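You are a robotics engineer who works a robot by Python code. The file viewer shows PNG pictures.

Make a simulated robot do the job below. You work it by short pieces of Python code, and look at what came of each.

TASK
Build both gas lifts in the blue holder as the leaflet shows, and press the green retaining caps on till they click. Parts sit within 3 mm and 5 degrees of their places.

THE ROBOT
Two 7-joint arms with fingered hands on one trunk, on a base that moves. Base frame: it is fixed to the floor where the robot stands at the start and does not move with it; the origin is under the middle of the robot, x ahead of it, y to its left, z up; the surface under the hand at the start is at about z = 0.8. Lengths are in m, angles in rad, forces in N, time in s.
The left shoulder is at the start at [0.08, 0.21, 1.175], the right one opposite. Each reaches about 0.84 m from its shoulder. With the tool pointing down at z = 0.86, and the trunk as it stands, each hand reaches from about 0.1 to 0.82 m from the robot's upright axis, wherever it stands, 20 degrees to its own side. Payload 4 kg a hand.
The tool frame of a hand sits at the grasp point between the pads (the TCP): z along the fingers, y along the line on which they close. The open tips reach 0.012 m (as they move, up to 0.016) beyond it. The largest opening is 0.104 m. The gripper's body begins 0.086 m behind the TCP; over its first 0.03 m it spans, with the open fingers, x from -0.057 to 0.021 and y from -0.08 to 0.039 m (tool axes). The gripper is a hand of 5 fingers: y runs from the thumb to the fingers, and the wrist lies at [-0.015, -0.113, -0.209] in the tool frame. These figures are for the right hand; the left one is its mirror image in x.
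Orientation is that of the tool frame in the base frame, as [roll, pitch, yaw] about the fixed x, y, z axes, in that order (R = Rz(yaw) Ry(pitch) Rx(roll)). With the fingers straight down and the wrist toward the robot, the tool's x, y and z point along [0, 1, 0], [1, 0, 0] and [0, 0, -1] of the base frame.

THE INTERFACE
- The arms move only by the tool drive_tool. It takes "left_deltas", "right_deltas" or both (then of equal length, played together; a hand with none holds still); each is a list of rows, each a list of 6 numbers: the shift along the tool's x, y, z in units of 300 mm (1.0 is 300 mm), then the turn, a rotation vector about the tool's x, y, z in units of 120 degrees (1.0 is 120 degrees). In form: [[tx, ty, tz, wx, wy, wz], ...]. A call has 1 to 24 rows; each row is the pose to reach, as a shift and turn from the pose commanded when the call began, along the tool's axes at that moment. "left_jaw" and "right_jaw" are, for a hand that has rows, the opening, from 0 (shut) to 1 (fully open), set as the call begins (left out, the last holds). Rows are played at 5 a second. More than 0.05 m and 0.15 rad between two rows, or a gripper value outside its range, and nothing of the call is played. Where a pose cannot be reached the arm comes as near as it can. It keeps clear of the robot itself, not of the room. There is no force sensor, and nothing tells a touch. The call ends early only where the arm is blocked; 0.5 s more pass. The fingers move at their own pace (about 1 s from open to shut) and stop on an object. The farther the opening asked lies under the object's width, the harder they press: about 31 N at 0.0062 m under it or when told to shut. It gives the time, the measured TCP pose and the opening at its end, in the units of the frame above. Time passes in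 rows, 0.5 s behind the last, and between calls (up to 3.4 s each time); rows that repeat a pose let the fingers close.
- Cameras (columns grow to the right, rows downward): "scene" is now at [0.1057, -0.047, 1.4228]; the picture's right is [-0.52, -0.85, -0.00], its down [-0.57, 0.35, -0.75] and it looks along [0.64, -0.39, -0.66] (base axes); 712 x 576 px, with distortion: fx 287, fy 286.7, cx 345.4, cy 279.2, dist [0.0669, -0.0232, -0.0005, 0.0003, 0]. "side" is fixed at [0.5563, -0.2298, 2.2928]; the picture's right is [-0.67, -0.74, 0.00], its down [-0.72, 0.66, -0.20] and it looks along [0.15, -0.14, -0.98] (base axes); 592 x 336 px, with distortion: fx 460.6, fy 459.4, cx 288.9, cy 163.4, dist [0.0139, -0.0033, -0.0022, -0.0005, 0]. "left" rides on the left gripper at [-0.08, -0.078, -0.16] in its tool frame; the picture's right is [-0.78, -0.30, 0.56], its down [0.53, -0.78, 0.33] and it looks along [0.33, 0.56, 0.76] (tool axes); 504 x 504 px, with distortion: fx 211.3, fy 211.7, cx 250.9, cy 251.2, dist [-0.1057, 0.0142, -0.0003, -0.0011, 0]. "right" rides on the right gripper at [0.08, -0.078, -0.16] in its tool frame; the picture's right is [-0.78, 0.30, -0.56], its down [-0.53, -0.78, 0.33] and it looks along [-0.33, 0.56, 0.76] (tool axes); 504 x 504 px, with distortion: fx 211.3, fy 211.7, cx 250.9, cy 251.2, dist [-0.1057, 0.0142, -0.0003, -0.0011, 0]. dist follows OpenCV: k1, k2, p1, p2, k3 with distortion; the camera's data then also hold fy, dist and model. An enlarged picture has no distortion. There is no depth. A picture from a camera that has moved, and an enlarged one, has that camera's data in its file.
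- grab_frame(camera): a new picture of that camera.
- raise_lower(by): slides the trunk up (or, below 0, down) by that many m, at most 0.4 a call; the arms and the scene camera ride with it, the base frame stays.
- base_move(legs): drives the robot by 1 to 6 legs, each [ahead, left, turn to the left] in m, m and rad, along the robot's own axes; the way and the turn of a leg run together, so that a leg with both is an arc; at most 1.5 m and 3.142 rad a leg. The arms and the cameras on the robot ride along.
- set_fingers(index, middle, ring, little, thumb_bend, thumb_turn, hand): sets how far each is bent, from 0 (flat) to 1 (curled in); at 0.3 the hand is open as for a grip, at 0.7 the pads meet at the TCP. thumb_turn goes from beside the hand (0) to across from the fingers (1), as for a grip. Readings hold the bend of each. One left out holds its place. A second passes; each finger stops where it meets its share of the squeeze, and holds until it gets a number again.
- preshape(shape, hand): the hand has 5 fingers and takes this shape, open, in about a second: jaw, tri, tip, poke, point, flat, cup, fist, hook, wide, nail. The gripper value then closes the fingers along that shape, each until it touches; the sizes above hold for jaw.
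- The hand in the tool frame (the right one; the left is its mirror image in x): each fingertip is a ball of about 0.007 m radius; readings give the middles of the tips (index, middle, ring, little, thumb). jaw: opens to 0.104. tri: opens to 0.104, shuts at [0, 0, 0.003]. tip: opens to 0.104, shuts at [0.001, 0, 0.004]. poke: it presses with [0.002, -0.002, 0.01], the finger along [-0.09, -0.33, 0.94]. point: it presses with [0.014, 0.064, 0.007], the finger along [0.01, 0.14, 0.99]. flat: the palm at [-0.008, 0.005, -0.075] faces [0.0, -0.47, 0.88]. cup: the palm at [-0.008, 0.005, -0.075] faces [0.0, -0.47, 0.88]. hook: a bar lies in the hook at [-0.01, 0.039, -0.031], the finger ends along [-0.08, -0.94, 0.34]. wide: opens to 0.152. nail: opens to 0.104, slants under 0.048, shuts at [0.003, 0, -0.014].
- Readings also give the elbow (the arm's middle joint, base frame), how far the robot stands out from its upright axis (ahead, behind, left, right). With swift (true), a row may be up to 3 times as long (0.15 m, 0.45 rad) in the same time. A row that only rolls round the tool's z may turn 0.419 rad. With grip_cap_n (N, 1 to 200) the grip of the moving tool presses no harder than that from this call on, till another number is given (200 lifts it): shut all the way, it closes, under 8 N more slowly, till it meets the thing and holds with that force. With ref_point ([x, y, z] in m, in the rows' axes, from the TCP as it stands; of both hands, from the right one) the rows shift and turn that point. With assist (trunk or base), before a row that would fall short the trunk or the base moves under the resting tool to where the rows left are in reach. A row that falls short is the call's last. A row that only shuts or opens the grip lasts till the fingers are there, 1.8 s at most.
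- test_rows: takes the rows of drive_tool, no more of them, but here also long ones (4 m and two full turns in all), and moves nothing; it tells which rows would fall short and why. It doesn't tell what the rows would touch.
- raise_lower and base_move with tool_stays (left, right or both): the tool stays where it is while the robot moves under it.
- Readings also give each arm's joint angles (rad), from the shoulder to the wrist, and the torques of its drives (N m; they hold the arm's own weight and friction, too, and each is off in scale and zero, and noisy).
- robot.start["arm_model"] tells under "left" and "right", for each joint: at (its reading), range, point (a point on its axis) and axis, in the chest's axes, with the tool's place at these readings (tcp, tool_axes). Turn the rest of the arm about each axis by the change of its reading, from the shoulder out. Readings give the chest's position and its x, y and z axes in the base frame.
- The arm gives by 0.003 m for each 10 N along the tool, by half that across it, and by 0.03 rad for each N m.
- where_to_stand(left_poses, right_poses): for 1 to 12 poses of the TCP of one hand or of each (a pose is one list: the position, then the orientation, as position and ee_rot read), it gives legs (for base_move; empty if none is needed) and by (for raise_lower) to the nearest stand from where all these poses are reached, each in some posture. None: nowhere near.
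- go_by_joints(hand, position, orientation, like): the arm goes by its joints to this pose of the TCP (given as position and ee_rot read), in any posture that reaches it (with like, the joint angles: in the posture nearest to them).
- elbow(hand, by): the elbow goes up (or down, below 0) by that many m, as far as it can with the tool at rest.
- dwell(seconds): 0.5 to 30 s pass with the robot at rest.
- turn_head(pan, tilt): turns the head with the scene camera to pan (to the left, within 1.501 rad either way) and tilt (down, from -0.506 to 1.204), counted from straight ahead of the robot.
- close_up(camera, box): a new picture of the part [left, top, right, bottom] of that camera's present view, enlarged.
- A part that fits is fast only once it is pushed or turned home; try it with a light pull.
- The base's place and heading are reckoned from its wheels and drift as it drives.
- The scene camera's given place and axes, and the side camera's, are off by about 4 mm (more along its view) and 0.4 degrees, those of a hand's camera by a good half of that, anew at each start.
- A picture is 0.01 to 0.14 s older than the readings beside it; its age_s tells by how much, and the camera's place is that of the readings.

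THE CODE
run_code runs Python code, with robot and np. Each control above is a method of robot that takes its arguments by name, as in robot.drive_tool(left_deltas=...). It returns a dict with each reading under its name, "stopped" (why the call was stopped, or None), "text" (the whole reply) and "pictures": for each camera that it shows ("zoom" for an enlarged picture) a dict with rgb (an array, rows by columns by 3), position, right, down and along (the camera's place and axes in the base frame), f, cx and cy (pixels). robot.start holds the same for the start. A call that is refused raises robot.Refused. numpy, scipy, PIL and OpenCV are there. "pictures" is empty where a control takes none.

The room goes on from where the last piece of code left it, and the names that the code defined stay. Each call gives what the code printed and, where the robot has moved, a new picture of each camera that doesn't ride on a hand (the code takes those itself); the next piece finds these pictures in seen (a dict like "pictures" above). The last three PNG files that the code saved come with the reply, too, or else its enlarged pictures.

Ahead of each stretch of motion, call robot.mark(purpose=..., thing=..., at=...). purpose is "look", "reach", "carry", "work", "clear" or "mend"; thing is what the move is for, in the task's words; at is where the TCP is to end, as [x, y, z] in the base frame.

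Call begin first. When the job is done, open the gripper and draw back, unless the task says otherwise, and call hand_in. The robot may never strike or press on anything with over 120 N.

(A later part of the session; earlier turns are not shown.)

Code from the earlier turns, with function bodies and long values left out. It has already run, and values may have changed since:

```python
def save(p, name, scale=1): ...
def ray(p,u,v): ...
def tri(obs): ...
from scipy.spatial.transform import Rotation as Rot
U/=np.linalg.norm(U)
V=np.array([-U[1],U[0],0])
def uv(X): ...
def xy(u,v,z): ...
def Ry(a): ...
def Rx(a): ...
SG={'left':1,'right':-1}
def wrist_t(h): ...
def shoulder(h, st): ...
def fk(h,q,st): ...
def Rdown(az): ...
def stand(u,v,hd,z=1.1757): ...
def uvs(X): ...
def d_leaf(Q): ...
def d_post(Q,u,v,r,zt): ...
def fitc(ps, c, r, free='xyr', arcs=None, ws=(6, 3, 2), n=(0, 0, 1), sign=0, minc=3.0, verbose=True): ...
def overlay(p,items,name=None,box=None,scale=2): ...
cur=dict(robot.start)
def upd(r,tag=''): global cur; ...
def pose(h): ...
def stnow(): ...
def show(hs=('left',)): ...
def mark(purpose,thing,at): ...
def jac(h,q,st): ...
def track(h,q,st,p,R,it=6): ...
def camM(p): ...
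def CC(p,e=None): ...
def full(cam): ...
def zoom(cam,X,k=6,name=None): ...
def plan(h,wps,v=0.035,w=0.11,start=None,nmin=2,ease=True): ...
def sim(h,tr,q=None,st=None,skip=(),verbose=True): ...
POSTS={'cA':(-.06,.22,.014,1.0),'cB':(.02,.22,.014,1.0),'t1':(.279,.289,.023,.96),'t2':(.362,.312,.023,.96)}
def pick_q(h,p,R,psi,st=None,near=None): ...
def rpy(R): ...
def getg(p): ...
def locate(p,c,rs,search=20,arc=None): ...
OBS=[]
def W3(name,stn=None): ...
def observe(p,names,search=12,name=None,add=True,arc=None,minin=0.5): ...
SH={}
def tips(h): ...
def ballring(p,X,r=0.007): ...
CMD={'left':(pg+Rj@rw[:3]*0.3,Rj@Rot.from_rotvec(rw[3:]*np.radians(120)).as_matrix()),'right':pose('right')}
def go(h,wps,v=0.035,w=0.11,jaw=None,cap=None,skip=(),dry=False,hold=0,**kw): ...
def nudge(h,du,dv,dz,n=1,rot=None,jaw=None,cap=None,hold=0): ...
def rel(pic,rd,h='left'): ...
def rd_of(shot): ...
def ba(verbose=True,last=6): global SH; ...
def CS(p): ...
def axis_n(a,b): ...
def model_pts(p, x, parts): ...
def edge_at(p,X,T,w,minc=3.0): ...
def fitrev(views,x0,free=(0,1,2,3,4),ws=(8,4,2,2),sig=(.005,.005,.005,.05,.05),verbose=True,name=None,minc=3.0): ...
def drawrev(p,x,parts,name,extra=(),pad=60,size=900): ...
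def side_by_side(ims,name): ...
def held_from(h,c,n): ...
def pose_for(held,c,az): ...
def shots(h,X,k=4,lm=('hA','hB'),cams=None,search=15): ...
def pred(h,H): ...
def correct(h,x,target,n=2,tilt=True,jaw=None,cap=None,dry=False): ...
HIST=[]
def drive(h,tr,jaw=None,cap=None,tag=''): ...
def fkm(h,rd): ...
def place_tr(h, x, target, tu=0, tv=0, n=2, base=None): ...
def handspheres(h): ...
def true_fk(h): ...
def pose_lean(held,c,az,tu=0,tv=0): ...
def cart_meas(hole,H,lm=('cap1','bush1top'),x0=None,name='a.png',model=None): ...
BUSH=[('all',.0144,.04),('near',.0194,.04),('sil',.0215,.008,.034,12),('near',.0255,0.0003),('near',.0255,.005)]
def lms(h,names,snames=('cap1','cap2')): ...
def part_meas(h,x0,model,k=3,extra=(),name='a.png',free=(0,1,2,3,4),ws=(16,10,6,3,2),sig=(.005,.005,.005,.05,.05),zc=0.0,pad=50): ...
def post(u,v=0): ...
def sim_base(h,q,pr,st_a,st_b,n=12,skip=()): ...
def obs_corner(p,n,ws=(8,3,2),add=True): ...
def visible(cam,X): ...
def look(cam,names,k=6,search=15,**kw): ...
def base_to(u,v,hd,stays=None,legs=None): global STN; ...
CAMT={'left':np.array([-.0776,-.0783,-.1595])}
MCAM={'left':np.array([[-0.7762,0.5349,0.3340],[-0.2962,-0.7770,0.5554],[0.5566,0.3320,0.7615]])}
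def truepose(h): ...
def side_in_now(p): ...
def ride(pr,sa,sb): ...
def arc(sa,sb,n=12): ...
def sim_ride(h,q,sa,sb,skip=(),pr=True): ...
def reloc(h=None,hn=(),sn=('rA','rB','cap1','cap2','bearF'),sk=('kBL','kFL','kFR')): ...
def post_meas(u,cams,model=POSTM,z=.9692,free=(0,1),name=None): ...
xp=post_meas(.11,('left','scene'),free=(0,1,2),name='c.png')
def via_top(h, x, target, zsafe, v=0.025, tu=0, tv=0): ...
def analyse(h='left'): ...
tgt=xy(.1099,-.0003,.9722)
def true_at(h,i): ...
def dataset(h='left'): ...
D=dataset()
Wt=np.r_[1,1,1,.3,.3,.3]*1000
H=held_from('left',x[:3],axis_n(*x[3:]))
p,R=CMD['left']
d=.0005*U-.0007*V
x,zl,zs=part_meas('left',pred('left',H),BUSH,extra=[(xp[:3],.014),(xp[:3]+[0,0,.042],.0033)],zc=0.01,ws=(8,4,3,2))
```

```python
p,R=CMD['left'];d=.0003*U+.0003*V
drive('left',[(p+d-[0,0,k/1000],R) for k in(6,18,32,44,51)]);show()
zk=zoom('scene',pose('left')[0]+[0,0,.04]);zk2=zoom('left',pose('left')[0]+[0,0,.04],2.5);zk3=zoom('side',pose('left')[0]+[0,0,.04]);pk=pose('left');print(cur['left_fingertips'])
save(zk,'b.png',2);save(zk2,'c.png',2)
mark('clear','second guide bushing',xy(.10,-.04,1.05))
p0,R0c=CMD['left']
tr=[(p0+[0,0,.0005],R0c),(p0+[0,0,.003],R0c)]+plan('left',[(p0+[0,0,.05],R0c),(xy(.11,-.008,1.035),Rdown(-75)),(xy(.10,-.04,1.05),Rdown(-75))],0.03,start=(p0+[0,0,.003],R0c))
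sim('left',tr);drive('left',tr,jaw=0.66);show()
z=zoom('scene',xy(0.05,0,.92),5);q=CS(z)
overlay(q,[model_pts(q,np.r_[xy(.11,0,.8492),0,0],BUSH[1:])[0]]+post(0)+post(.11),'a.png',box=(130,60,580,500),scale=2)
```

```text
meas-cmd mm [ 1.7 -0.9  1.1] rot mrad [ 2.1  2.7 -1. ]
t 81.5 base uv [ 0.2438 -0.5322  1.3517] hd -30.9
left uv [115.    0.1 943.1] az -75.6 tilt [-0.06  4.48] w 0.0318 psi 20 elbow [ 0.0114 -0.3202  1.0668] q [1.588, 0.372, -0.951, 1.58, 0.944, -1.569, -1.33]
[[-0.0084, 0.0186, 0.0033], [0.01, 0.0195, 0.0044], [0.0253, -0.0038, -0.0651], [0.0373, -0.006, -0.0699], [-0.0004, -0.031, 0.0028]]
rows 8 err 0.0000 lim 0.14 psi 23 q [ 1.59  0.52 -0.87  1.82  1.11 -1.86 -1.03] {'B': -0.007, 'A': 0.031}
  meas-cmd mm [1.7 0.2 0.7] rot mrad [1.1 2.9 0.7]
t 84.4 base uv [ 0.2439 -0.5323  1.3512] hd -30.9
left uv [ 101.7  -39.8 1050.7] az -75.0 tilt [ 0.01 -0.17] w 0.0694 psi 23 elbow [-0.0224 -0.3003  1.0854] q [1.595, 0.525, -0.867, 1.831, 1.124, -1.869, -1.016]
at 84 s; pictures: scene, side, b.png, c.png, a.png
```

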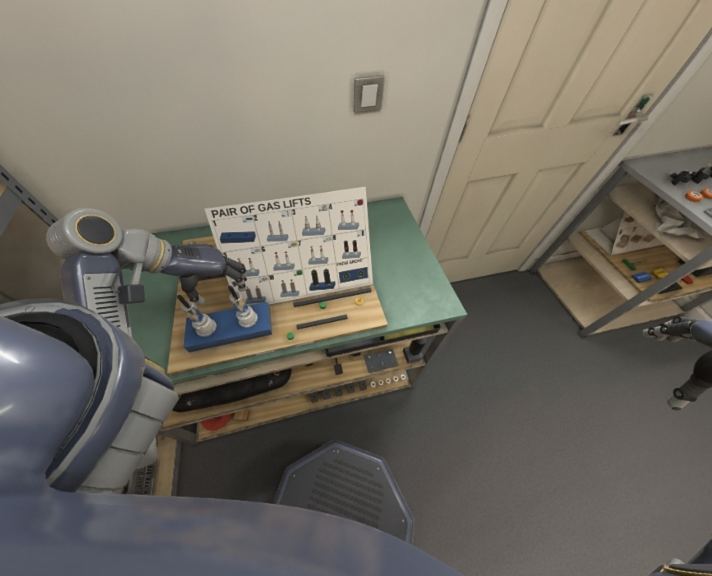

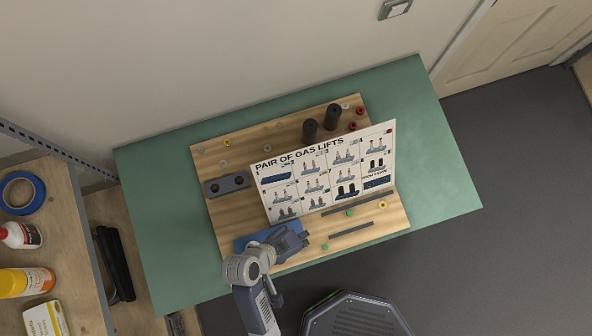

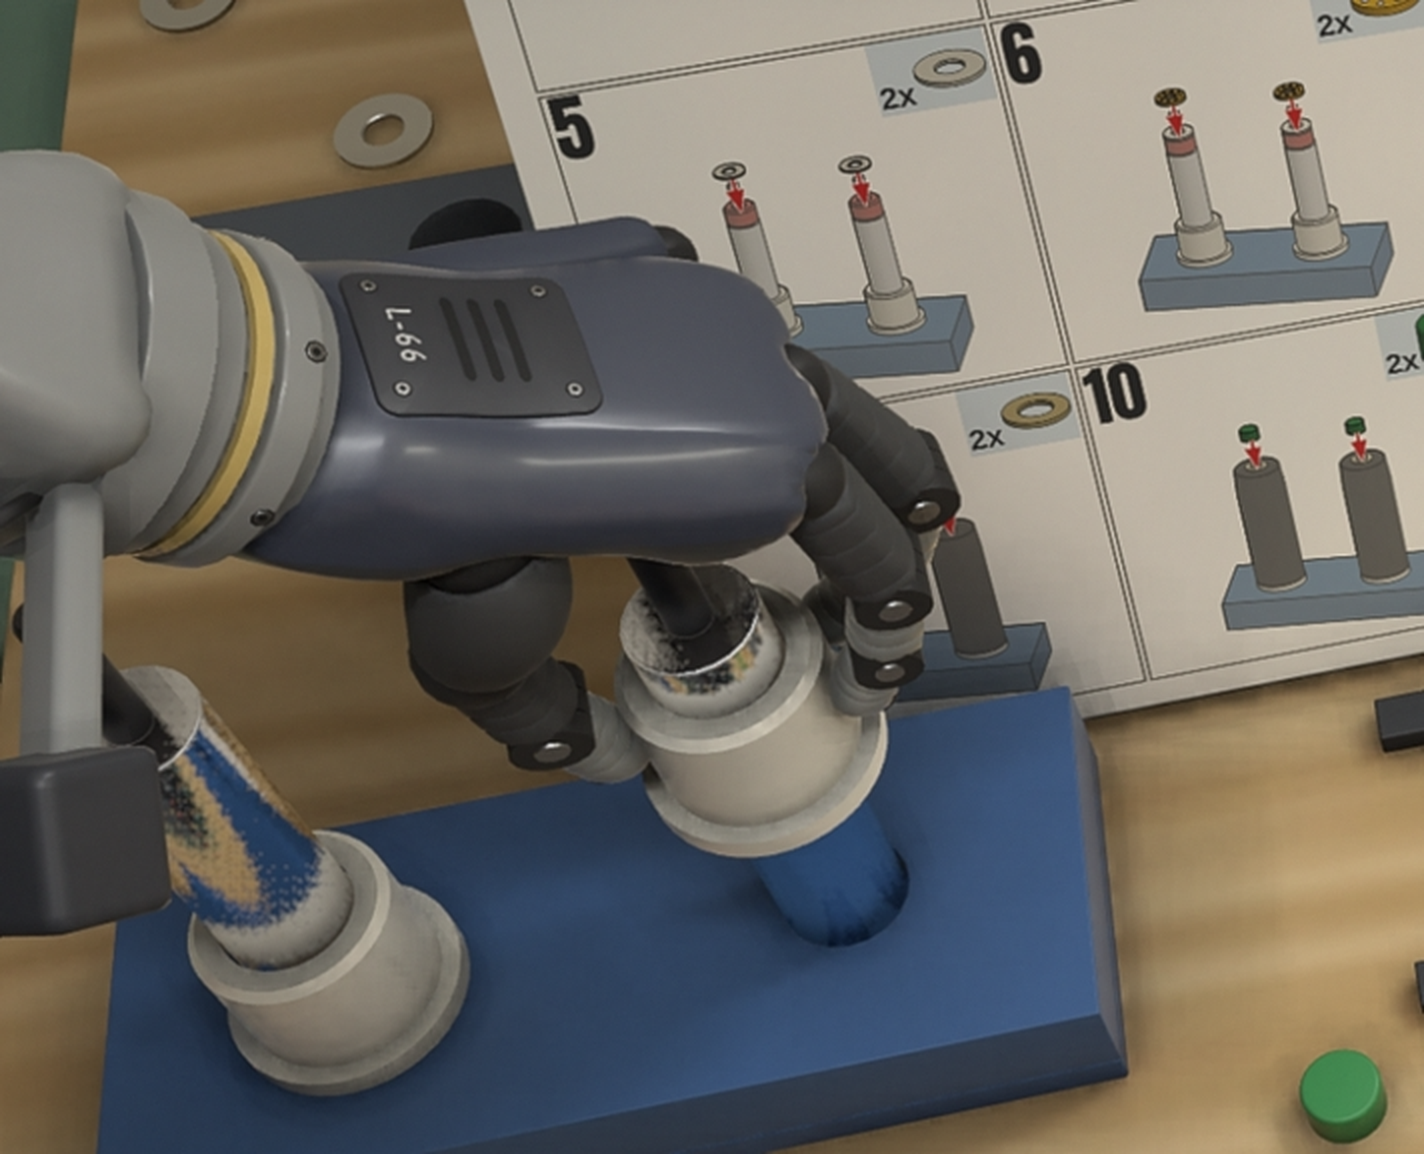

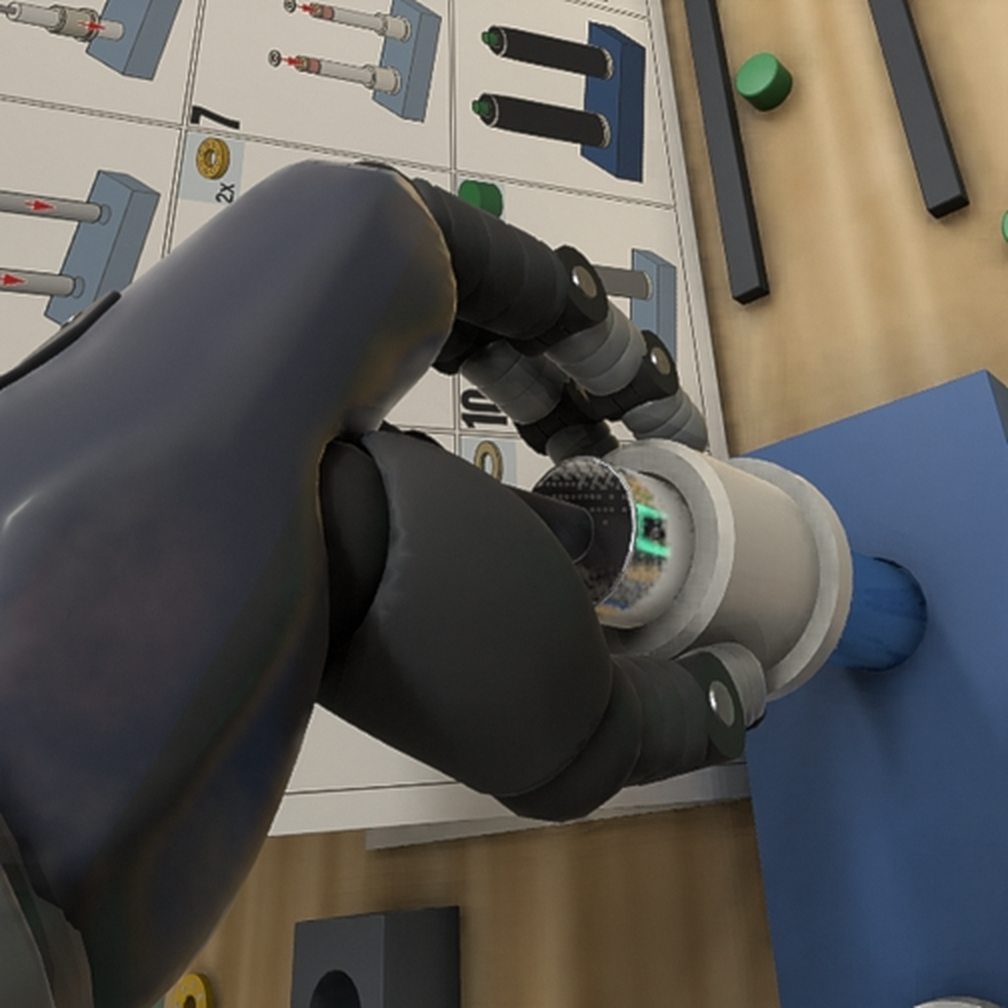

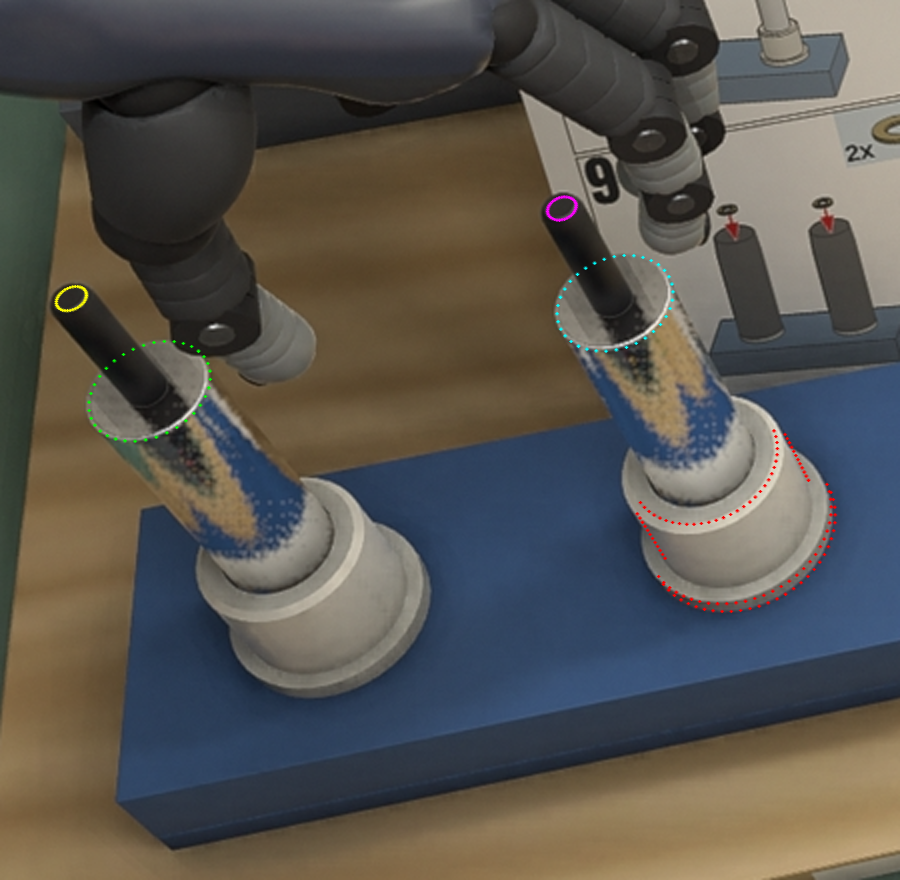

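```python
qa,qb=CC(zk),CC(zk2);pp,RR=pk
for n,a,b in(('iPIP',(895,610),(583,281)),('iDIP',(888,672),(655,359)),('tIP',(552,750),(720,703))):
    X,e=tri([(qa,a[0]/2,a[1]/2),(qb,b[0]/2,b[1]/2)]);print(n,RR.T@(X-pp),e)
def onx(q,px,xt):
    o,d=ray(q,px[0]/2,px[1]/2);o=RR.T@(o-pp);d=RR.T@d;return o+d*(xt-o[0])/d[0]
print('mPIP',onx(qa,(925,511),.003),'iMCP',onx(qa,(815,485),-.012),'mMCP',onx(qa,(800,365),.005),'littleMCP',onx(qa,(680,240),.045),'thenar',onx(qa,(490,620),-.015),'cam corner',onx(qa,(165,750),-.075),onx(qa,(168,905),-.095))
def handspheres(h,opening=None):
    m=-SG[h];o=HO[h]/2+.007;k=o-.019
    L=[((-.017,-.015,-.098),.036),((-.015,-.05,-.125),.042),((-.015,-.08,-.165),.045),((.005,-.03,-.1),.02),((-.042,-.025,-.095),.02),
       ((.008,.02,-.078),.017),((-.01,.022,-.082),.016),((-.028,.02,-.08),.016),((-.044,.014,-.078),.015),
       ((.008,.034+.55*k,-.035),.011),((-.01,.038+.55*k,-.038),.011),((-.027,.028,-.04),.011),((-.043,.02,-.044),.011),((-.03,.002,-.04),.011),
       ((.008,.029+.8*k,-.012),.009),((-.01,.03+.8*k,-.012),.009),((.007,o,.003),.008),((0,-o,.003),.009),((0,-o-.016,-.012),.011),((0,-.045,-.052),.021),
       ((.083,-.084,-.168),.024),((.04,-.09,-.175),.012)]
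    return np.array([[a[0]*m,a[1],a[2]] for a,r in L]),np.array([r for a,r in L])
HO={'left':.06,'right':.037}
def d_strut(Q,u):
    vv=.2354-.29*(Q[:,2]-.817);return np.hypot(np.maximum(abs(Q[:,0]-u)-.003,0),np.maximum(Q[:,1]-vv,0)*.96)+1.0*((Q[:,1]<.052+.578*(Q[:,2]-.8145))|(Q[:,2]>1.03))
def hand_clear(h,p,R,skip=()):
    hs,hr=handspheres(h);W=p+R@wrist_t(h);Q=uvs(np.r_[p+hs@R.T,[W]]);r=np.r_[hr,.055]
    D={'leaf':(d_leaf(Q)-r).min(),'wall':(.465-Q[:,1]-r).min(),'strut':min((d_strut(Q,u)-r).min() for u in(.157,.41))}
    m=np.ones(len(Q),bool);m[[14,15,16,17,18]]=False;D['board']=(Q[:,2]-.814-r)[m].min()
    for k,o in POSTS.items():
        if k not in skip:D[k]=(d_post(Q,*o)-r).min()
    return D
def Rlean(h,az,lean=0,pitch=0):
    # lean about the closing line toward the little finger; pitch toward the wrist
    return Rdown(az)@Ry(np.radians(lean)*(-SG[h]))@Rx(-np.radians(pitch))
print(Rlean('right',0,30).T@U,Rlean('right',0,30)@[0,0,-1]@U)
for h in('right',):
  for lean in(0,15,25,35,45):
    print(h,lean,[(az,round(min(hand_clear(h,xy(.4317,.282,.826),Rlean(h,az,lean)).values())*1000),min(hand_clear(h,xy(.4317,.282,.826),Rlean(h,az,lean)).items(),key=lambda t:t[1])[0]) for az in range(0,130,15)])
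HO['left']=.037
print('left',[(az,round(min(hand_clear('left',xy(.4317,.282,.826),Rdown(az)).values())*1000)) for az in range(60,200,15)])
for k in('red2','w4'):print(k,[(az,round(min(hand_clear('right',np.r_[W3(k)[:2],.826],Rdown(az)).values())*1000)) for az in range(0,130,15)])
```

```text
iPIP [-0.0185  0.0337 -0.0337] [0.2, 0.2]
iDIP [-0.0169  0.0267 -0.0102] [0.6, 0.6]
tIP [-0.0074 -0.0393 -0.0165] [0.1, 0.1]
mPIP [ 0.003   0.0466 -0.0301] iMCP [-0.012   0.0309 -0.0765] mMCP [ 0.005   0.0375 -0.0914] littleMCP [ 0.045   0.0254 -0.0897] thenar [-0.015  -0.032  -0.0798] cam corner [-0.075  -0.0679 -0.1691] [-0.095  -0.0763 -0.1589]
[-0.866  0.    -0.5  ] 0.4999999999999999
right 0 [(0, -49, 'leaf'), (15, -56, 'leaf'), (30, -44, 'leaf'), (45, -20, 'leaf'), (60, -16, 'leaf'), (75, -6, 'leaf'), (90, 0, 't2'), (105, 1, 't2'), (120, -6, 't2')]
right 15 [(0, -49, 'leaf'), (15, -20, 'leaf'), (30, -5, 'leaf'), (45, 0, 'leaf'), (60, 3, 't2'), (75, -2, 't2'), (90, -6, 't2'), (105, -4, 't2'), (120, -14, 't2')]
right 25 [(0, -16, 'leaf'), (15, 1, 'leaf'), (30, 8, 'leaf'), (45, 10, 't2'), (60, 4, 't2'), (75, -1, 't2'), (90, -8, 't2'), (105, -6, 't2'), (120, -17, 'wall')]
right 35 [(0, 1, 'leaf'), (15, 10, 'leaf'), (30, 12, 'board'), (45, 11, 't2'), (60, 7, 't2'), (75, 1, 't2'), (90, -9, 't2'), (105, -29, 'wall'), (120, -43, 'wall')]
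right 45 [(0, 2, 'board'), (15, 2, 'board'), (30, 2, 'board'), (45, 2, 'board'), (60, 2, 'board'), (75, 1, 't2'), (90, -30, 'wall'), (105, -54, 'wall'), (120, -66, 'wall')]
left [(60, -17), (75, 2), (90, 4), (105, 7), (120, 13), (135, 11), (150, 9), (165, 12), (180, 12), (195, 6)]
red2 [(0, -31), (15, -16), (30, 11), (45, 16), (60, 22), (75, 36), (90, 35), (105, 32), (120, 16)]
w4 [(0, 0), (15, 7), (30, 20), (45, 31), (60, 26), (75, 20), (90, 13), (105, 7), (120, -19)]
at 84 s; pictures: none, as the robot has not moved
```

```python
POSTS['A']=(0,0,.005,1.012);POSTS['B']=(.11,0,.005,1.012)
bst=sorted([(round(min(hand_clear('right',xy(.4317,.282,.827),Rlean('right',az,l,pt_)).values())*1000,1),az,l,pt_) for az in range(15,70,5) for l in(20,25,30,35) for pt_ in(0,5)],reverse=True)[:8];print(bst)
def simh(h,tr,q,st,skip=()):
    q=sim(h,tr,q,st,skip);Dm={}
    for p,R in tr:
        for k,d in hand_clear(h,p,R,skip).items():Dm[k]=min(Dm.get(k,9),d)
    print('      hand',{k:round(d*1000) for k,d in Dm.items() if d<.04});return q
for stp in[(.50,-.40,35,1.28),(.50,-.40,38,1.25)]:
    sR=stand(*stp);sR0=stand(*stp[:3],stnow()[3]);print(stp,uv(shoulder('right',sR)))
    for h in SG:sim_ride(h,cur[h+'_joint angles'],stnow(),sR0,pr=(stp[2]==35))
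    s=ride(CMD['right'],stnow(),sR);q=np.array(cur['right_joint angles']);print(uv(s[0]))
    R2=Rdown(70);R1=Rlean('right',38,30);R4=Rdown(50);r2=np.r_[W3('red2')[:2],.827];r1=np.r_[W3('red1')[:2],.827];w4=np.r_[W3('w4')[:2],.824]
    up=lambda p,z,du=0,dv=0:p+[0,0,z]+du*U+dv*V
    for wp in([(up(r2,.08,.04,-.01),R2),(up(r2,.03),R2),(r2,R2)],
      [(up(r2,.03),R2),(xy(.58,.27,.93),R2),(xy(.58,.12,1.0),R2),(xy(.4,0,1.04),Rdown(80)),(xy(0,0,1.03),Rdown(85))],
      [(xy(0.05,-.01,1.04),Rdown(85)),(xy(.4,0,1.04),Rdown(70)),(xy(.57,.12,1.0),Rlean('right',50,15)),(xy(.55,.29,.91),R1),(up(r1,.03,.015),R1),(r1,R1)],
      [(up(r1,.03,.015),R1),(xy(.55,.29,.91),R1),(xy(.57,.12,1.0),Rlean('right',45,30)),(xy(.4,0,1.03),Rlean('right',60,30)),(xy(.11,0,1.03),Rlean('right',70,30))],
      [(xy(.4,0,1.04),Rdown(70)),(xy(.57,.12,1.0),R4),(xy(.55,.31,.91),R4),(up(w4,.03),R4),(w4,R4)],
      [(up(w4,.03),R4),(xy(.55,.31,.91),R4),(xy(.58,.12,1.0),R2),(xy(.4,0,1.04),Rdown(80)),(xy(0.11,0,1.03),Rdown(85))]):
        t2=plan('right',wp,start=s);q=simh('right',t2,q,sR);s=wp[-1]
```

```text
[(np.float64(14.7), 40, 35, 5), (np.float64(14.7), 35, 35, 5), (np.float64(14.5), 30, 30, 0), (np.float64(14.4), 35, 30, 0), (np.float64(14.3), 40, 30, 5), (np.float64(14.1), 30, 35, 5), (np.float64(13.4), 35, 35, 0), (np.float64(13.4), 30, 35, 0)]
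(0.5, -0.4, 35, 1.28) [ 0.6261 -0.214   1.28  ]
[[ 0.1   -0.042  1.052  0.244 -0.532]
 [ 0.057 -0.082  1.052  0.299 -0.532]
 [ 0.023 -0.13   1.052  0.353 -0.52 ]
 [-0.    -0.185  1.052  0.404 -0.497]
 [-0.012 -0.243  1.052  0.448 -0.465]
 [-0.006 -0.331  1.052  0.5   -0.4  ]]
left ride {'B': 0.047, 'A': 0.081}
[[ 0.817 -0.388  1.111  0.244 -0.532]
 [ 0.83  -0.272  1.111  0.299 -0.532]
 [ 0.818 -0.156  1.111  0.353 -0.52 ]
 [ 0.783 -0.044  1.111  0.404 -0.497]
 [ 0.725  0.057  1.111  0.448 -0.465]
 [ 0.602  0.182  1.111  0.5   -0.4  ]]
right ride {'leaf': 0.083}
[0.6017 0.1818 1.0371]
rows 12 err 0.0000 lim 0.35 psi 36 q [ 0.72  0.93 -0.72  0.51  1.19 -1.04 -1.23] {'leaf': 0.021, 'wall': 0.08, 't2': 0.038}
      hand {'leaf': 21, 'board': 37, 't2': 38}
rows 30 err 0.0000 lim 0.17 psi 47 q [-0.32  1.29 -0.87  0.62  0.89 -1.07 -0.1 ] {'leaf': 0.023, 'wall': 0.08, 't2': 0.038, 'B': 0.02, 'A': 0.012}
      hand {'leaf': 23, 't2': 38, 'B': 20, 'A': 12}
rows 30 err 0.0000 lim 0.21 psi 31 q [ 0.78  0.78 -0.68  0.65  1.28 -1.01 -0.59] {'leaf': 0.003, 't2': 0.013, 'B': 0.018, 'A': 0.013}
      hand {'leaf': 3, 'strut': 33, 'board': 19, 't2': 13, 'B': 18, 'A': 13}
rows 27 err 0.0000 lim 0.19 psi 41 q [ 0.16  0.99 -0.9   1.19  1.14 -1.15  0.24] {'leaf': 0.013, 't2': 0.021, 'B': 0.012, 'A': 0.071}
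      hand {'leaf': 13, 'board': 37, 't2': 21, 'B': 12}
rows 28 err 0.0000 lim 0.06 psi 50 q [ 0.62  1.   -0.97  0.44  1.25 -0.75 -0.76] {'leaf': 0.011, 'wall': 0.048, 't2': 0.029, 'B': 0.012}
      hand {'leaf': 11, 'strut': 39, 'board': 34, 't2': 29, 'B': 12}
rows 28 err 0.0000 lim 0.17 psi 55 q [ 0.1   1.15 -1.11  1.27  0.93 -1.2   0.12] {'leaf': 0.009, 'wall': 0.048, 't2': 0.029, 'B': 0.012, 'A': 0.068}
      hand {'leaf': 9, 't2': 29, 'B': 12}
(0.5, -0.4, 38, 1.25) [ 0.6162 -0.2077  1.25  ]
left ride {'B': 0.047, 'A': 0.081}
right ride {'leaf': 0.054}
[0.5711 0.1864 1.0071]
rows 11 err 0.0000 lim 0.34 psi 35 q [ 0.85  0.9  -0.73  0.69  1.13 -1.13 -1.13] {'leaf': 0.021, 'wall': 0.08, 't2': 0.038}
      hand {'leaf': 21, 'board': 37, 't2': 38}
rows 30 err 0.0000 lim 0.10 psi 48 q [-0.23  1.31 -0.88  0.73  0.89 -1.15 -0.04] {'leaf': 0.023, 'wall': 0.08, 't2': 0.038, 'B': 0.02, 'A': 0.012}
      hand {'leaf': 23, 't2': 38, 'B': 20, 'A': 12}
rows 30 err 0.0000 lim 0.13 psi 29 q [ 0.9   0.74 -0.68  0.81  1.2  -1.09 -0.49] {'leaf': 0.003, 'table': 0.076, 't2': 0.013, 'B': 0.018, 'A': 0.013}
      hand {'leaf': 3, 'strut': 33, 'board': 19, 't2': 13, 'B': 18, 'A': 13}
rows 27 err 0.0000 lim 0.12 psi 41 q [ 0.23  1.01 -0.87  1.28  1.12 -1.22  0.3 ] {'leaf': 0.013, 'table': 0.068, 't2': 0.021, 'B': 0.012, 'A': 0.071}
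      hand {'leaf': 13, 'board': 37, 't2': 21, 'B': 12}
rows 28 err 0.0000 lim 0.11 psi 46 q [ 0.77  0.96 -0.93  0.64  1.11 -0.85 -0.64] {'leaf': 0.011, 'wall': 0.048, 't2': 0.029, 'B': 0.012}
      hand {'leaf': 11, 'strut': 39, 'board': 34, 't2': 29, 'B': 12}
rows 28 err 0.0000 lim 0.18 psi 54 q [ 0.16  1.18 -1.07  1.33  0.95 -1.28  0.15] {'leaf': 0.009, 'wall': 0.048, 't2': 0.029, 'B': 0.012, 'A': 0.068}
      hand {'leaf': 9, 't2': 29, 'B': 12}
at 84 s; pictures: none, as the robot has not moved
```

```python
mark('reach','red buffer',np.r_[W3('red2')[:2],.827])
r=base_to(.50,-.40,35)
def lift(by,stays=None):
    z0=stnow()[3];kw={'tool_stays':stays} if stays else {}
    r=upd(robot.raise_lower(by=by,**kw))
    if r.get('stopped'):print(r['text'])
    for h in SG:
        if stays not in(h,'both'):CMD[h]=(CMD[h][0]+[0,0,by],CMD[h][1])
    for h in SG:print(h,'meas-cmd',np.round((uv(pose(h)[0])-uv(CMD[h][0]))*1000,1))
lift(-0.08)
upd(robot.preshape(shape='tip',hand='right'));print(cur['right_fingertips'],cur['right_bend'])
reloc(sn=('cap1','cap2','bearF'),sk=('kFL','kFR','kBR'));show(('left','right'))
save(full('right'),'a.png',2);save(full('left'),'b.png',2)
```

```text
t 88.2 base uv [ 0.5005 -0.4012  1.3499] hd 36.1
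left uv [  -9.4 -338.5 1051. ] az -8.2 tilt [ 0.38 -0.15] w 0.0694 psi 23 elbow [ 0.1765 -0.5592  1.0869] q [1.593, 0.525, -0.867, 1.829, 1.124, -1.869, -1.014]
right uv [ 590.8  181.7 1108.5] az 35.8 tilt [-0.09 -0.17] w 0.1036 psi 24 elbow [ 0.7445 -0.0987  1.1001] q [1.36, 0.648, -0.731, 1.895, 0.773, -1.695, -0.23]
left meas-cmd [-0.5  3.1  1. ] [-5.1  5.1 -4.3]
right meas-cmd [ 0.1 -0.7  0.2] [ 1.4 -1.8 -6. ]
left meas-cmd [-0.4  3.   1. ]
right meas-cmd [ 0.7 -1.1  1.4]
[[-0.0005, 0.0574, 0.0035], [-0.0086, -0.0039, -0.0423], [-0.025, -0.0069, -0.05], [-0.0366, -0.0092, -0.0563], [0.0, -0.0585, 0.0023]] [0.31, 0.9, 0.92, 0.92, 0.3, 0.97]
scene cap1 off mm [-4.88 -1.85] d 18.58 inl 0.96 
scene cap2 off mm [-5.6  -1.05] d 18.42 inl 0.90 
scene bearF off mm [-5.41 -0.4 ] d 11.22 inl 1.00 
BA n 202 rms px 0.12 frame [ 0.6558 -0.1628 -0.4157] sd [0.9924 0.9597 1.9624]
scene kFL off mm [ 0.4  -0.35] 18 20 
scene kFR off mm [ 0.06 -0.05] 20 20 
scene kBR off mm [0.21 0.01] 17 19 
BA n 205 rms px 0.12 frame [ 0.6558 -0.1627 -0.4155] sd [0.9093 0.9433 1.7505]
('left', 38) true-given (tool axes) [ 3.2 -0.8  0.1] true cam in read tool [ -76.9  -77.9 -159.4] rot [-0.5 -0.4 -0.3]
('scene', 43) [-0.   -0.05 -0.07  0.17 -0.02  0.02]
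t 90.6 base uv [ 0.5033 -0.4015  1.2708] hd 35.7
left uv [  -6.3 -335.3  970.5] az -8.6 tilt [ 0.4  -0.03] w 0.0694 psi 24 elbow [ 0.1791 -0.555   1.0052] q [1.595, 0.527, -0.869, 1.831, 1.124, -1.868, -1.014]
right uv [ 598.1  180.5 1029.2] az 35.3 tilt [-0.09 -0.17] w 0.1032 psi 24 elbow [ 0.7511 -0.0986  1.0237] q [1.36, 0.649, -0.733, 1.895, 0.773, -1.695, -0.229]
at 91 s; pictures: scene, side, a.png, b.png
```

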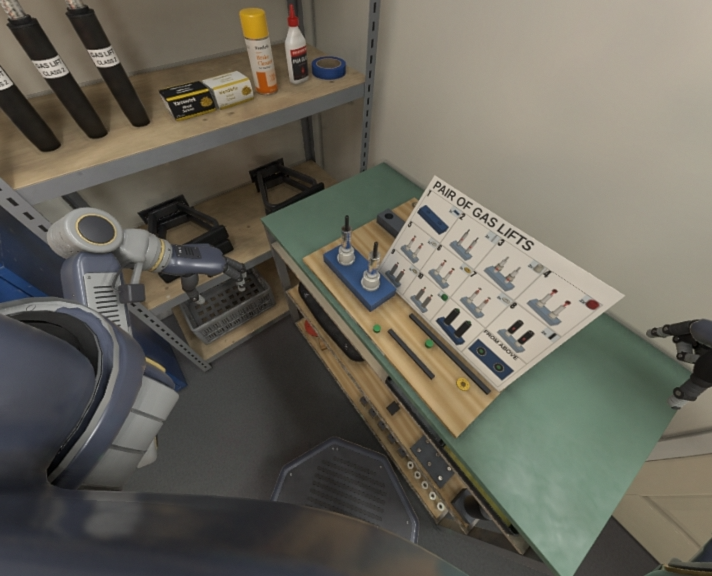

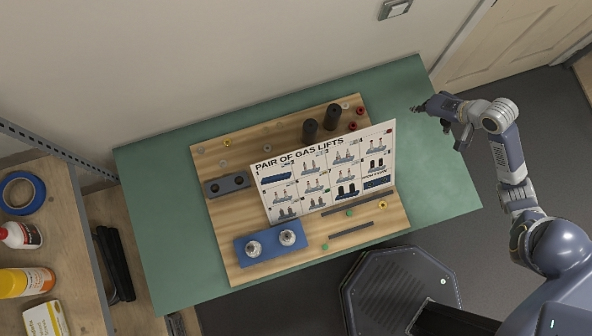

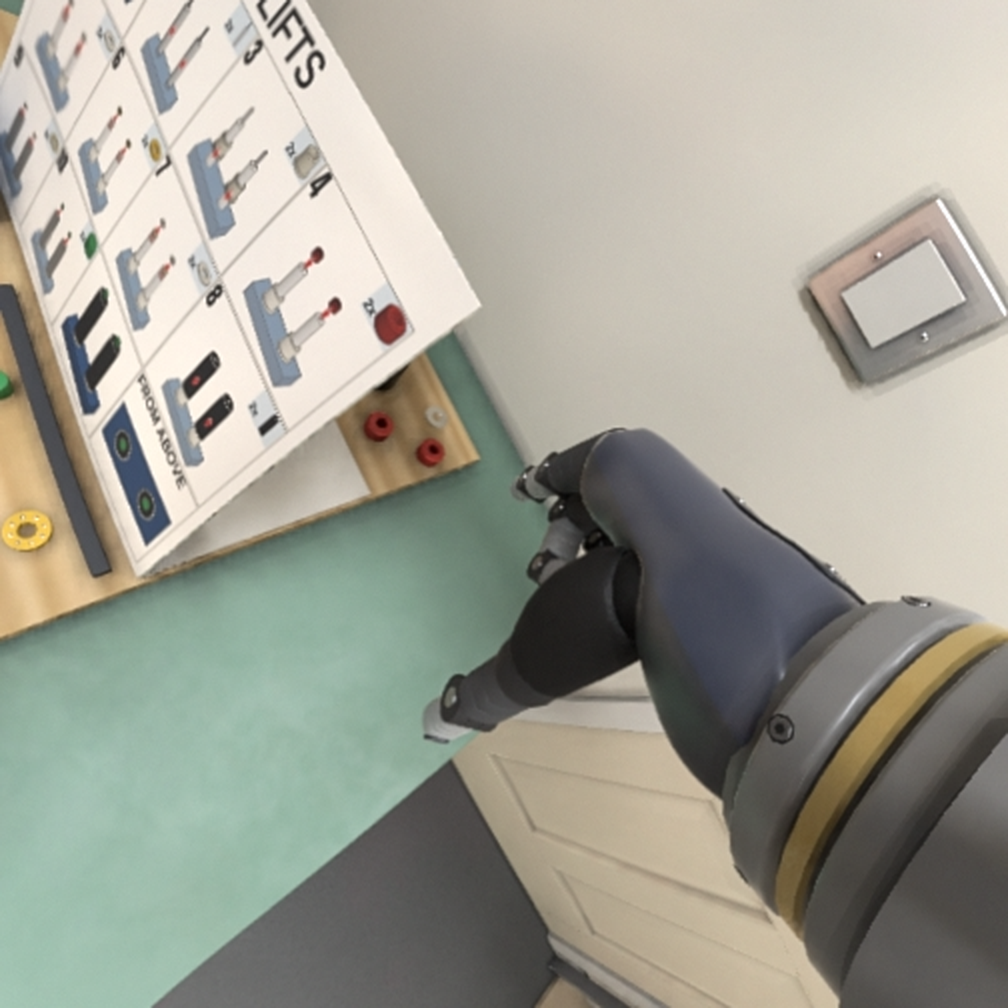

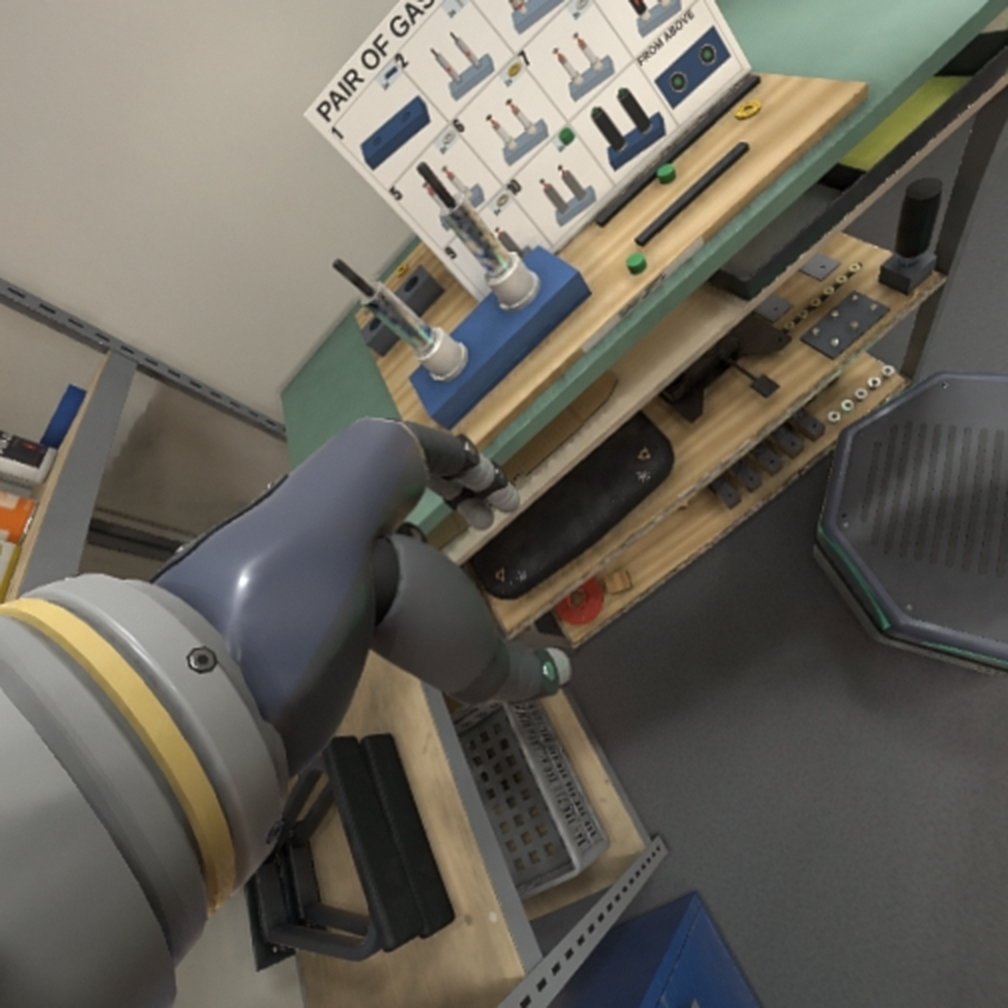

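```python
look('right',['red1','red2','w4','bearF','cap2'],search=15);look('left',['cap1','cap2','kFR','kFL','bearF'],search=10);ba()
zr=zoom('right',xy(.445,.32,.825),5);getg(zr);q=CS(zr)
RED=[('all',.0057,0),('all',.0120,0),('near',.0135,-.0015),('near',.0135,-.0165)]
for k in('red1','red2'):
    print(k,uv(W3(k)));fitc([q],W3(k),.012,'r',ws=(3,2))
    for hh in(.014,.017,.02):fitrev([(q,[('near',.0135,0)])],np.r_[W3(k)-[0,0,hh],0,0],free=(2,),ws=(3,2))
overlay(q,[model_pts(q,np.r_[W3(k),0,0],RED)[0] for k in('red1','red2')]+[(W3('w4'),.0135)],'a.png',scale=3)
X,e=tri([(CS(full('right')),481/2,306/2),(CS(full('scene')),624,296)]);print('leaf corner',uv(X),e)
```

```text
right red1 off mm [-1.46  0.27] d 10.98 inl 0.97 
right red2 off mm [-1.24  0.09] d 10.96 inl 1.00 
right w4 off mm [ 0.01 -1.07] d 11.40 inl 0.79 
right bearF off mm [-0.49 -0.14] d 10.98 inl 0.90 
right cap2 out of view
left cap1 off mm [ 1.43 -1.72] d 18.33 inl 0.78 
left cap2 off mm [ 1.42 -1.39] d 18.56 inl 0.83 
left kFR off mm [ 1.76 -1.5 ] 20 20 
left kFL off mm [ 2.14 -2.51] 20 20 
left bearF off mm [ 1.43 -1.12] d 10.70 inl 1.00 
BA n 214 rms px 0.12 frame [ 0.6553 -0.1627 -0.4145] sd [0.7597 0.7969 1.5258]
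scene [ 2.4354  1.5507  5.4039  1.8236  3.2375 -9.4442] sd [0.7 0.9 0.8 0.8 0.9 1. ]
side [-0.1432 -1.8994 -2.6564  1.555  -2.4123  3.0672] sd [1.7 1.9 1.3 1.3 1.2 1.4]
left [-1.6988  2.1938  0.5902  1.0753  0.3992 -0.3987] sd [0.6 0.5 0.7 0.9 0.8 1. ]
right [ 0.4223 -1.2489  1.3085  0.8873  0.0099 -1.1683] sd [1.2 1.1 1.2 2.1 2.4 2.1]
bearB [ 18.73 361.15 818.35] [0.26 0.52 1.  ]
bearF [434.18   4.15 817.88] [0.35 0.27 0.83]
br1 [152.59 364.28 815.74] [0.33 0.42 0.89]
br2 [201.95 364.13 816.37] [0.37 0.47 1.05]
bush1top [-13.47 139.45 854.25] [0.1  0.17 0.8 ]
bush2top [ 79.95 302.62 854.32] [0.24 0.33 0.84]
cap1 [214.28 -63.99 825.87] [0.17 0.14 0.79]
cap2 [321.92  12.72 825.84] [0.25 0.19 0.8 ]
hA [ -0.     0.   849.13] [0.01 0.01 0.8 ]
hB [110.01  -0.   849.  ] [0.08 0.01 0.79]
kBL [-54.9   44.92 849.31] [0.15 0.22 0.86]
kBR [164.83  44.86 848.91] [0.2  0.21 0.83]
kFL [-54.92 -44.96 849.12] [0.17 0.19 0.85]
kFR [164.94 -44.76 848.79] [0.16 0.17 0.81]
rA [-60.08 220.08 849.29] [0.19 0.31 0.87]
rB [ 19.89 220.1  849.09] [0.18 0.27 0.83]
red1 [431.31 281.63 830.9 ] [0.47 0.46 1.25]
red2 [473.06 323.83 830.71] [0.54 0.55 1.41]
shA [-60.03 220.15 959.16] [0.2  0.33 0.84]
shB [ 20.03 220.14 959.12] [0.18 0.26 0.81]
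w1 [-72.34 363.11 815.37] [0.33 0.51 0.99]
w2 [-15.22 296.58 815.99] [0.2  0.33 0.85]
w3 [139.33 301.59 815.81] [0.29 0.37 0.91]
w4 [433.07 359.74 815.42] [0.53 0.6  1.42]
('scene', 37) [-0.    0.03 -0.05 -0.12  0.02  0.06]
('scene', 38) [ 0.01  0.   -0.04 -0.01  0.06  0.05]
('left', 38) true-given (tool axes) [ 3.1 -0.9  0.2] true cam in read tool [ -77.   -77.9 -159.3] rot [-0.5 -0.3 -0.3]
('left', 43) true-given (tool axes) [ 3.7 -0.5 -0.3] true cam in read tool [ -77.4  -78.8 -159.3] rot [-0.2 -0.7  0.5]
('right', 43) true-given (tool axes) [-0.3  1.7  0.3] true cam in read tool [  80.5  -76.6 -157.5] rot [-0.1  0.2  0. ]
('scene', 43) [-0.    0.06 -0.15 -0.28 -0.09 -0.31]
red1 [0.4313 0.2816 0.8309]
fit [431.31 281.63 830.9 ] d=26.35 n [71] inl 35 mad 0.70
rev [431.31 281.63 816.05] tilt deg [0. 0.] inl 29 of 30
rev [431.31 281.63 816.05] tilt deg [0. 0.] inl 29 of 30
rev [431.31 281.63 813.03] tilt deg [0. 0.] inl 10 of 30
red2 [0.4731 0.3238 0.8307]
fit [473.06 323.83 830.71] d=26.43 n [82] inl 31 mad 0.83
rev [473.06 323.83 815.86] tilt deg [0. 0.] inl 31 of 30
rev [473.06 323.83 815.86] tilt deg [0. 0.] inl 31 of 30
rev [473.06 323.83 812.89] tilt deg [0. 0.] inl 4 of 30
leaf corner [0.4916 0.2037 1.0779] [0.1, 0.1]
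at 91 s; pictures: a.png
```

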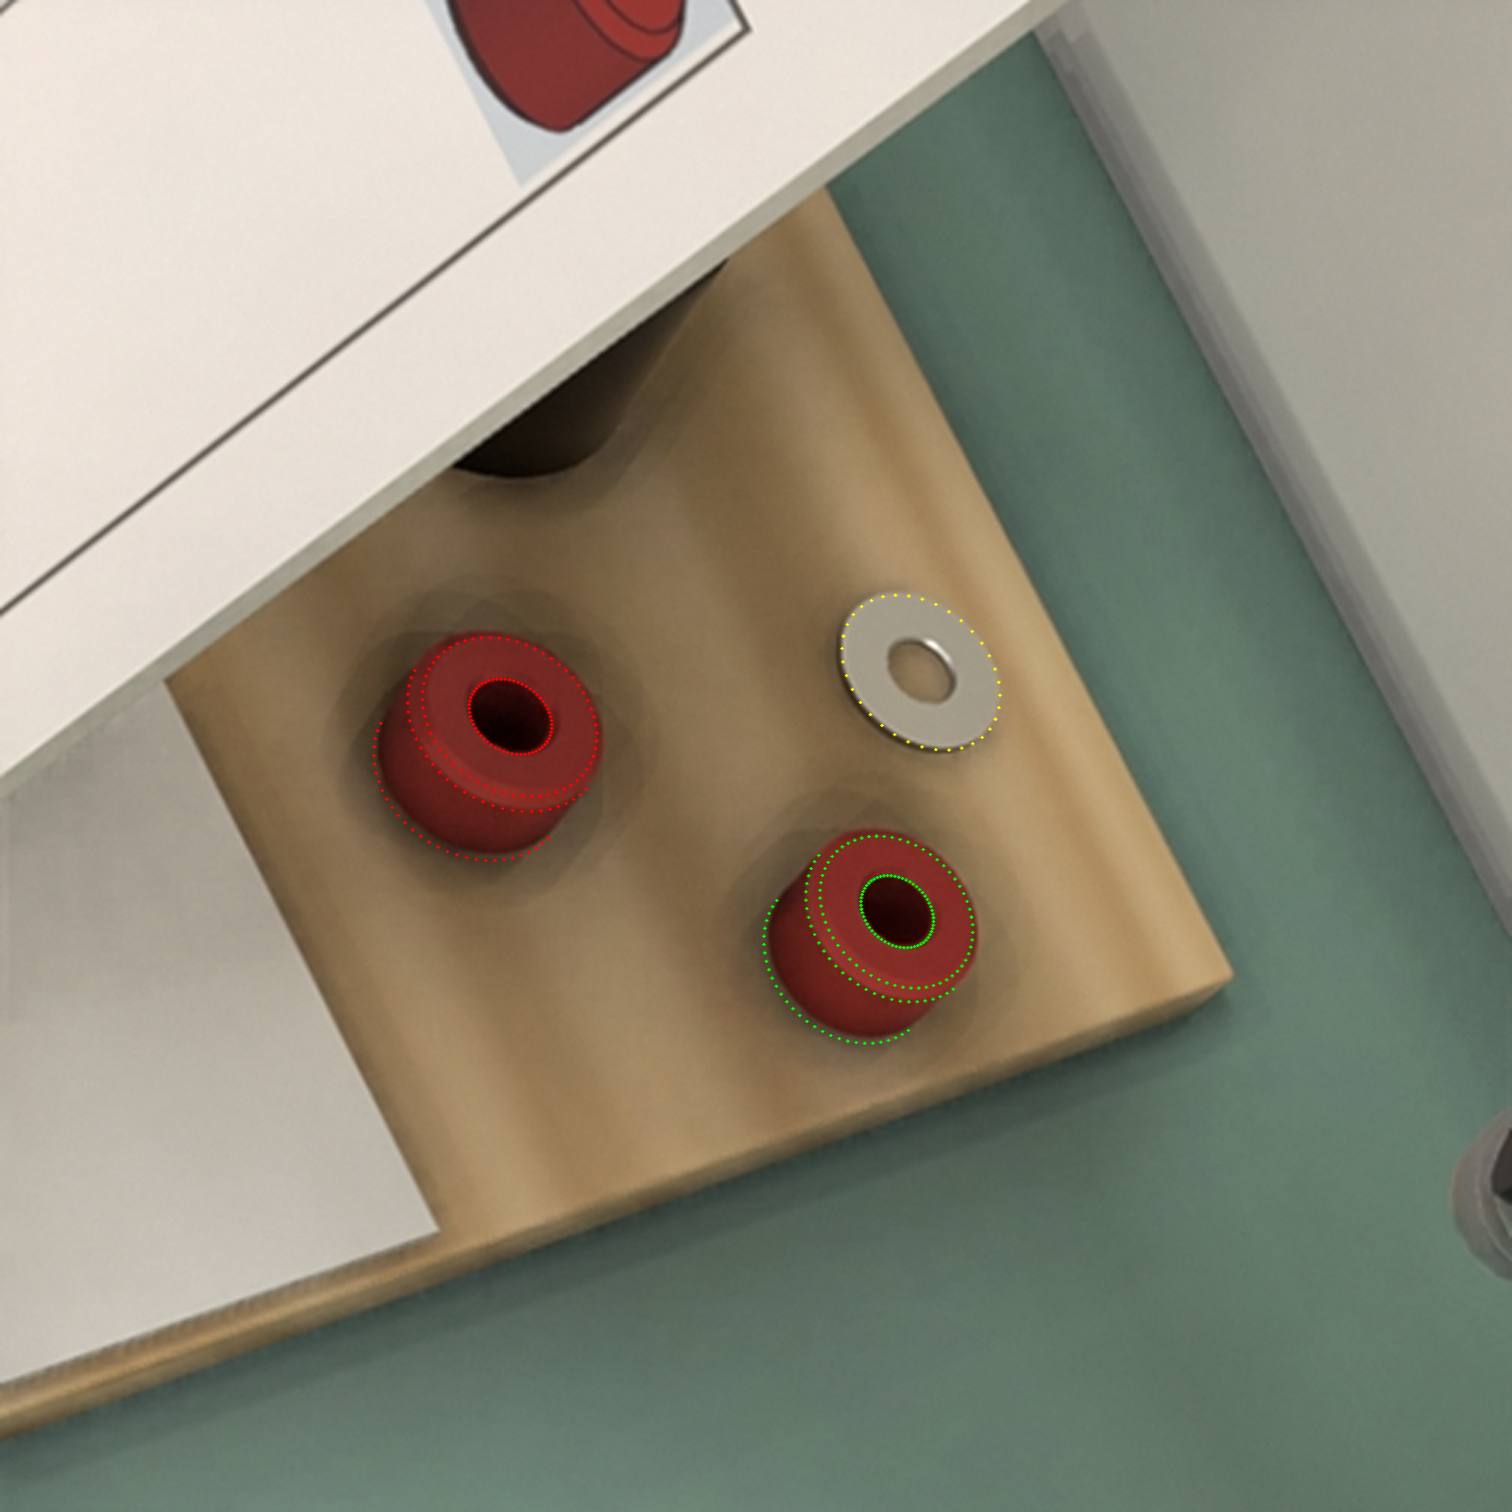

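```python
CMD['right']=pose('right')
def gosafe(h,wps,v=0.035,w=0.12,jaw=None,cap=None,skip=(),dry=False,minc=0.006,pre=()):
    st_=pre[-1] if pre else CMD[h]
    tr=list(pre)+plan(h,wps,v,w,start=st_);simh(h,tr,cur[h+'_joint angles'],stnow(),skip)
    if dry:return tr
    assert min(min(hand_clear(h,p,R,skip).values()) for p,R in tr)>minc
    drive(h,tr,jaw,cap);show((h,))
up=lambda p,z,du=0,dv=0:np.array(p)+[0,0,z]+du*U+dv*V
R2=Rdown(72);r2=np.r_[W3('red2')[:2],.827]
gosafe('right',[(xy(.565,.28,.94),Rdown(62)),(up(r2,.045,.012),R2),(up(r2,.022),R2)],jaw=0.42)
print(cur['right_fingertips'])
z=zoom('right',W3('red2'),3);observe(z,['red2']);look('right',['red1','w4'],k=5);ba(False,last=1)
gr=full('right');print(pose('right')[1].T@camM(gr))
q=CS(z);T=tips('right');overlay(q,[(W3('red2'),.0135)]+[ballring(q,T[i]) for i in(0,1,4)],'a.png');save(gr,'b.png',2)
```

```text
rows 10 err 0.0000 lim 0.36 psi 36 q [ 0.76  0.95 -0.73  0.61  1.17 -1.12 -1.18] {'leaf': 0.028, 'wall': 0.08, 't2': 0.037}
      hand {'leaf': 28, 't2': 37}
  meas-cmd mm [ 0.6  1.4 -0.6] rot mrad [ 2.  -3.1 -1. ]
t 93.8 base uv [ 0.5026 -0.4015  1.2698] hd 35.7
right uv [473.7 325.2 848.4] az 71.9 tilt [-0.18  0.12] w 0.0426 psi 35 elbow [0.6727 0.0151 1.081 ] q [0.761, 0.944, -0.724, 0.609, 1.173, -1.129, -1.187]
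[[-0.0004, 0.0286, 0.0042], [-0.0089, -0.0037, -0.0462], [-0.0247, -0.0075, -0.0545], [-0.0358, -0.0087, -0.062], [0.0001, -0.0301, 0.0031]]
right red2 off mm [-0.9  -0.59] d 11.06 inl 0.99 
right red1 off mm [-1.06 -0.45] d 10.97 inl 0.90 
right w4 off mm [-0.97  0.2 ] d 11.09 inl 0.27 REJ
BA n 216 rms px 0.12 frame [ 0.6551 -0.1626 -0.4145] sd [0.7265 0.7534 1.489 ]
('right', 44) true-given (tool axes) [-0.7  1.2  0.4] true cam in read tool [  81.   -76.7 -159.1] rot [-0.1  0.  -0.3]
[[-0.7762 -0.5348 -0.3337]
 [ 0.2966 -0.777   0.5553]
 [-0.5563  0.332   0.7617]]
at 94 s; pictures: scene, side, a.png, b.png
```

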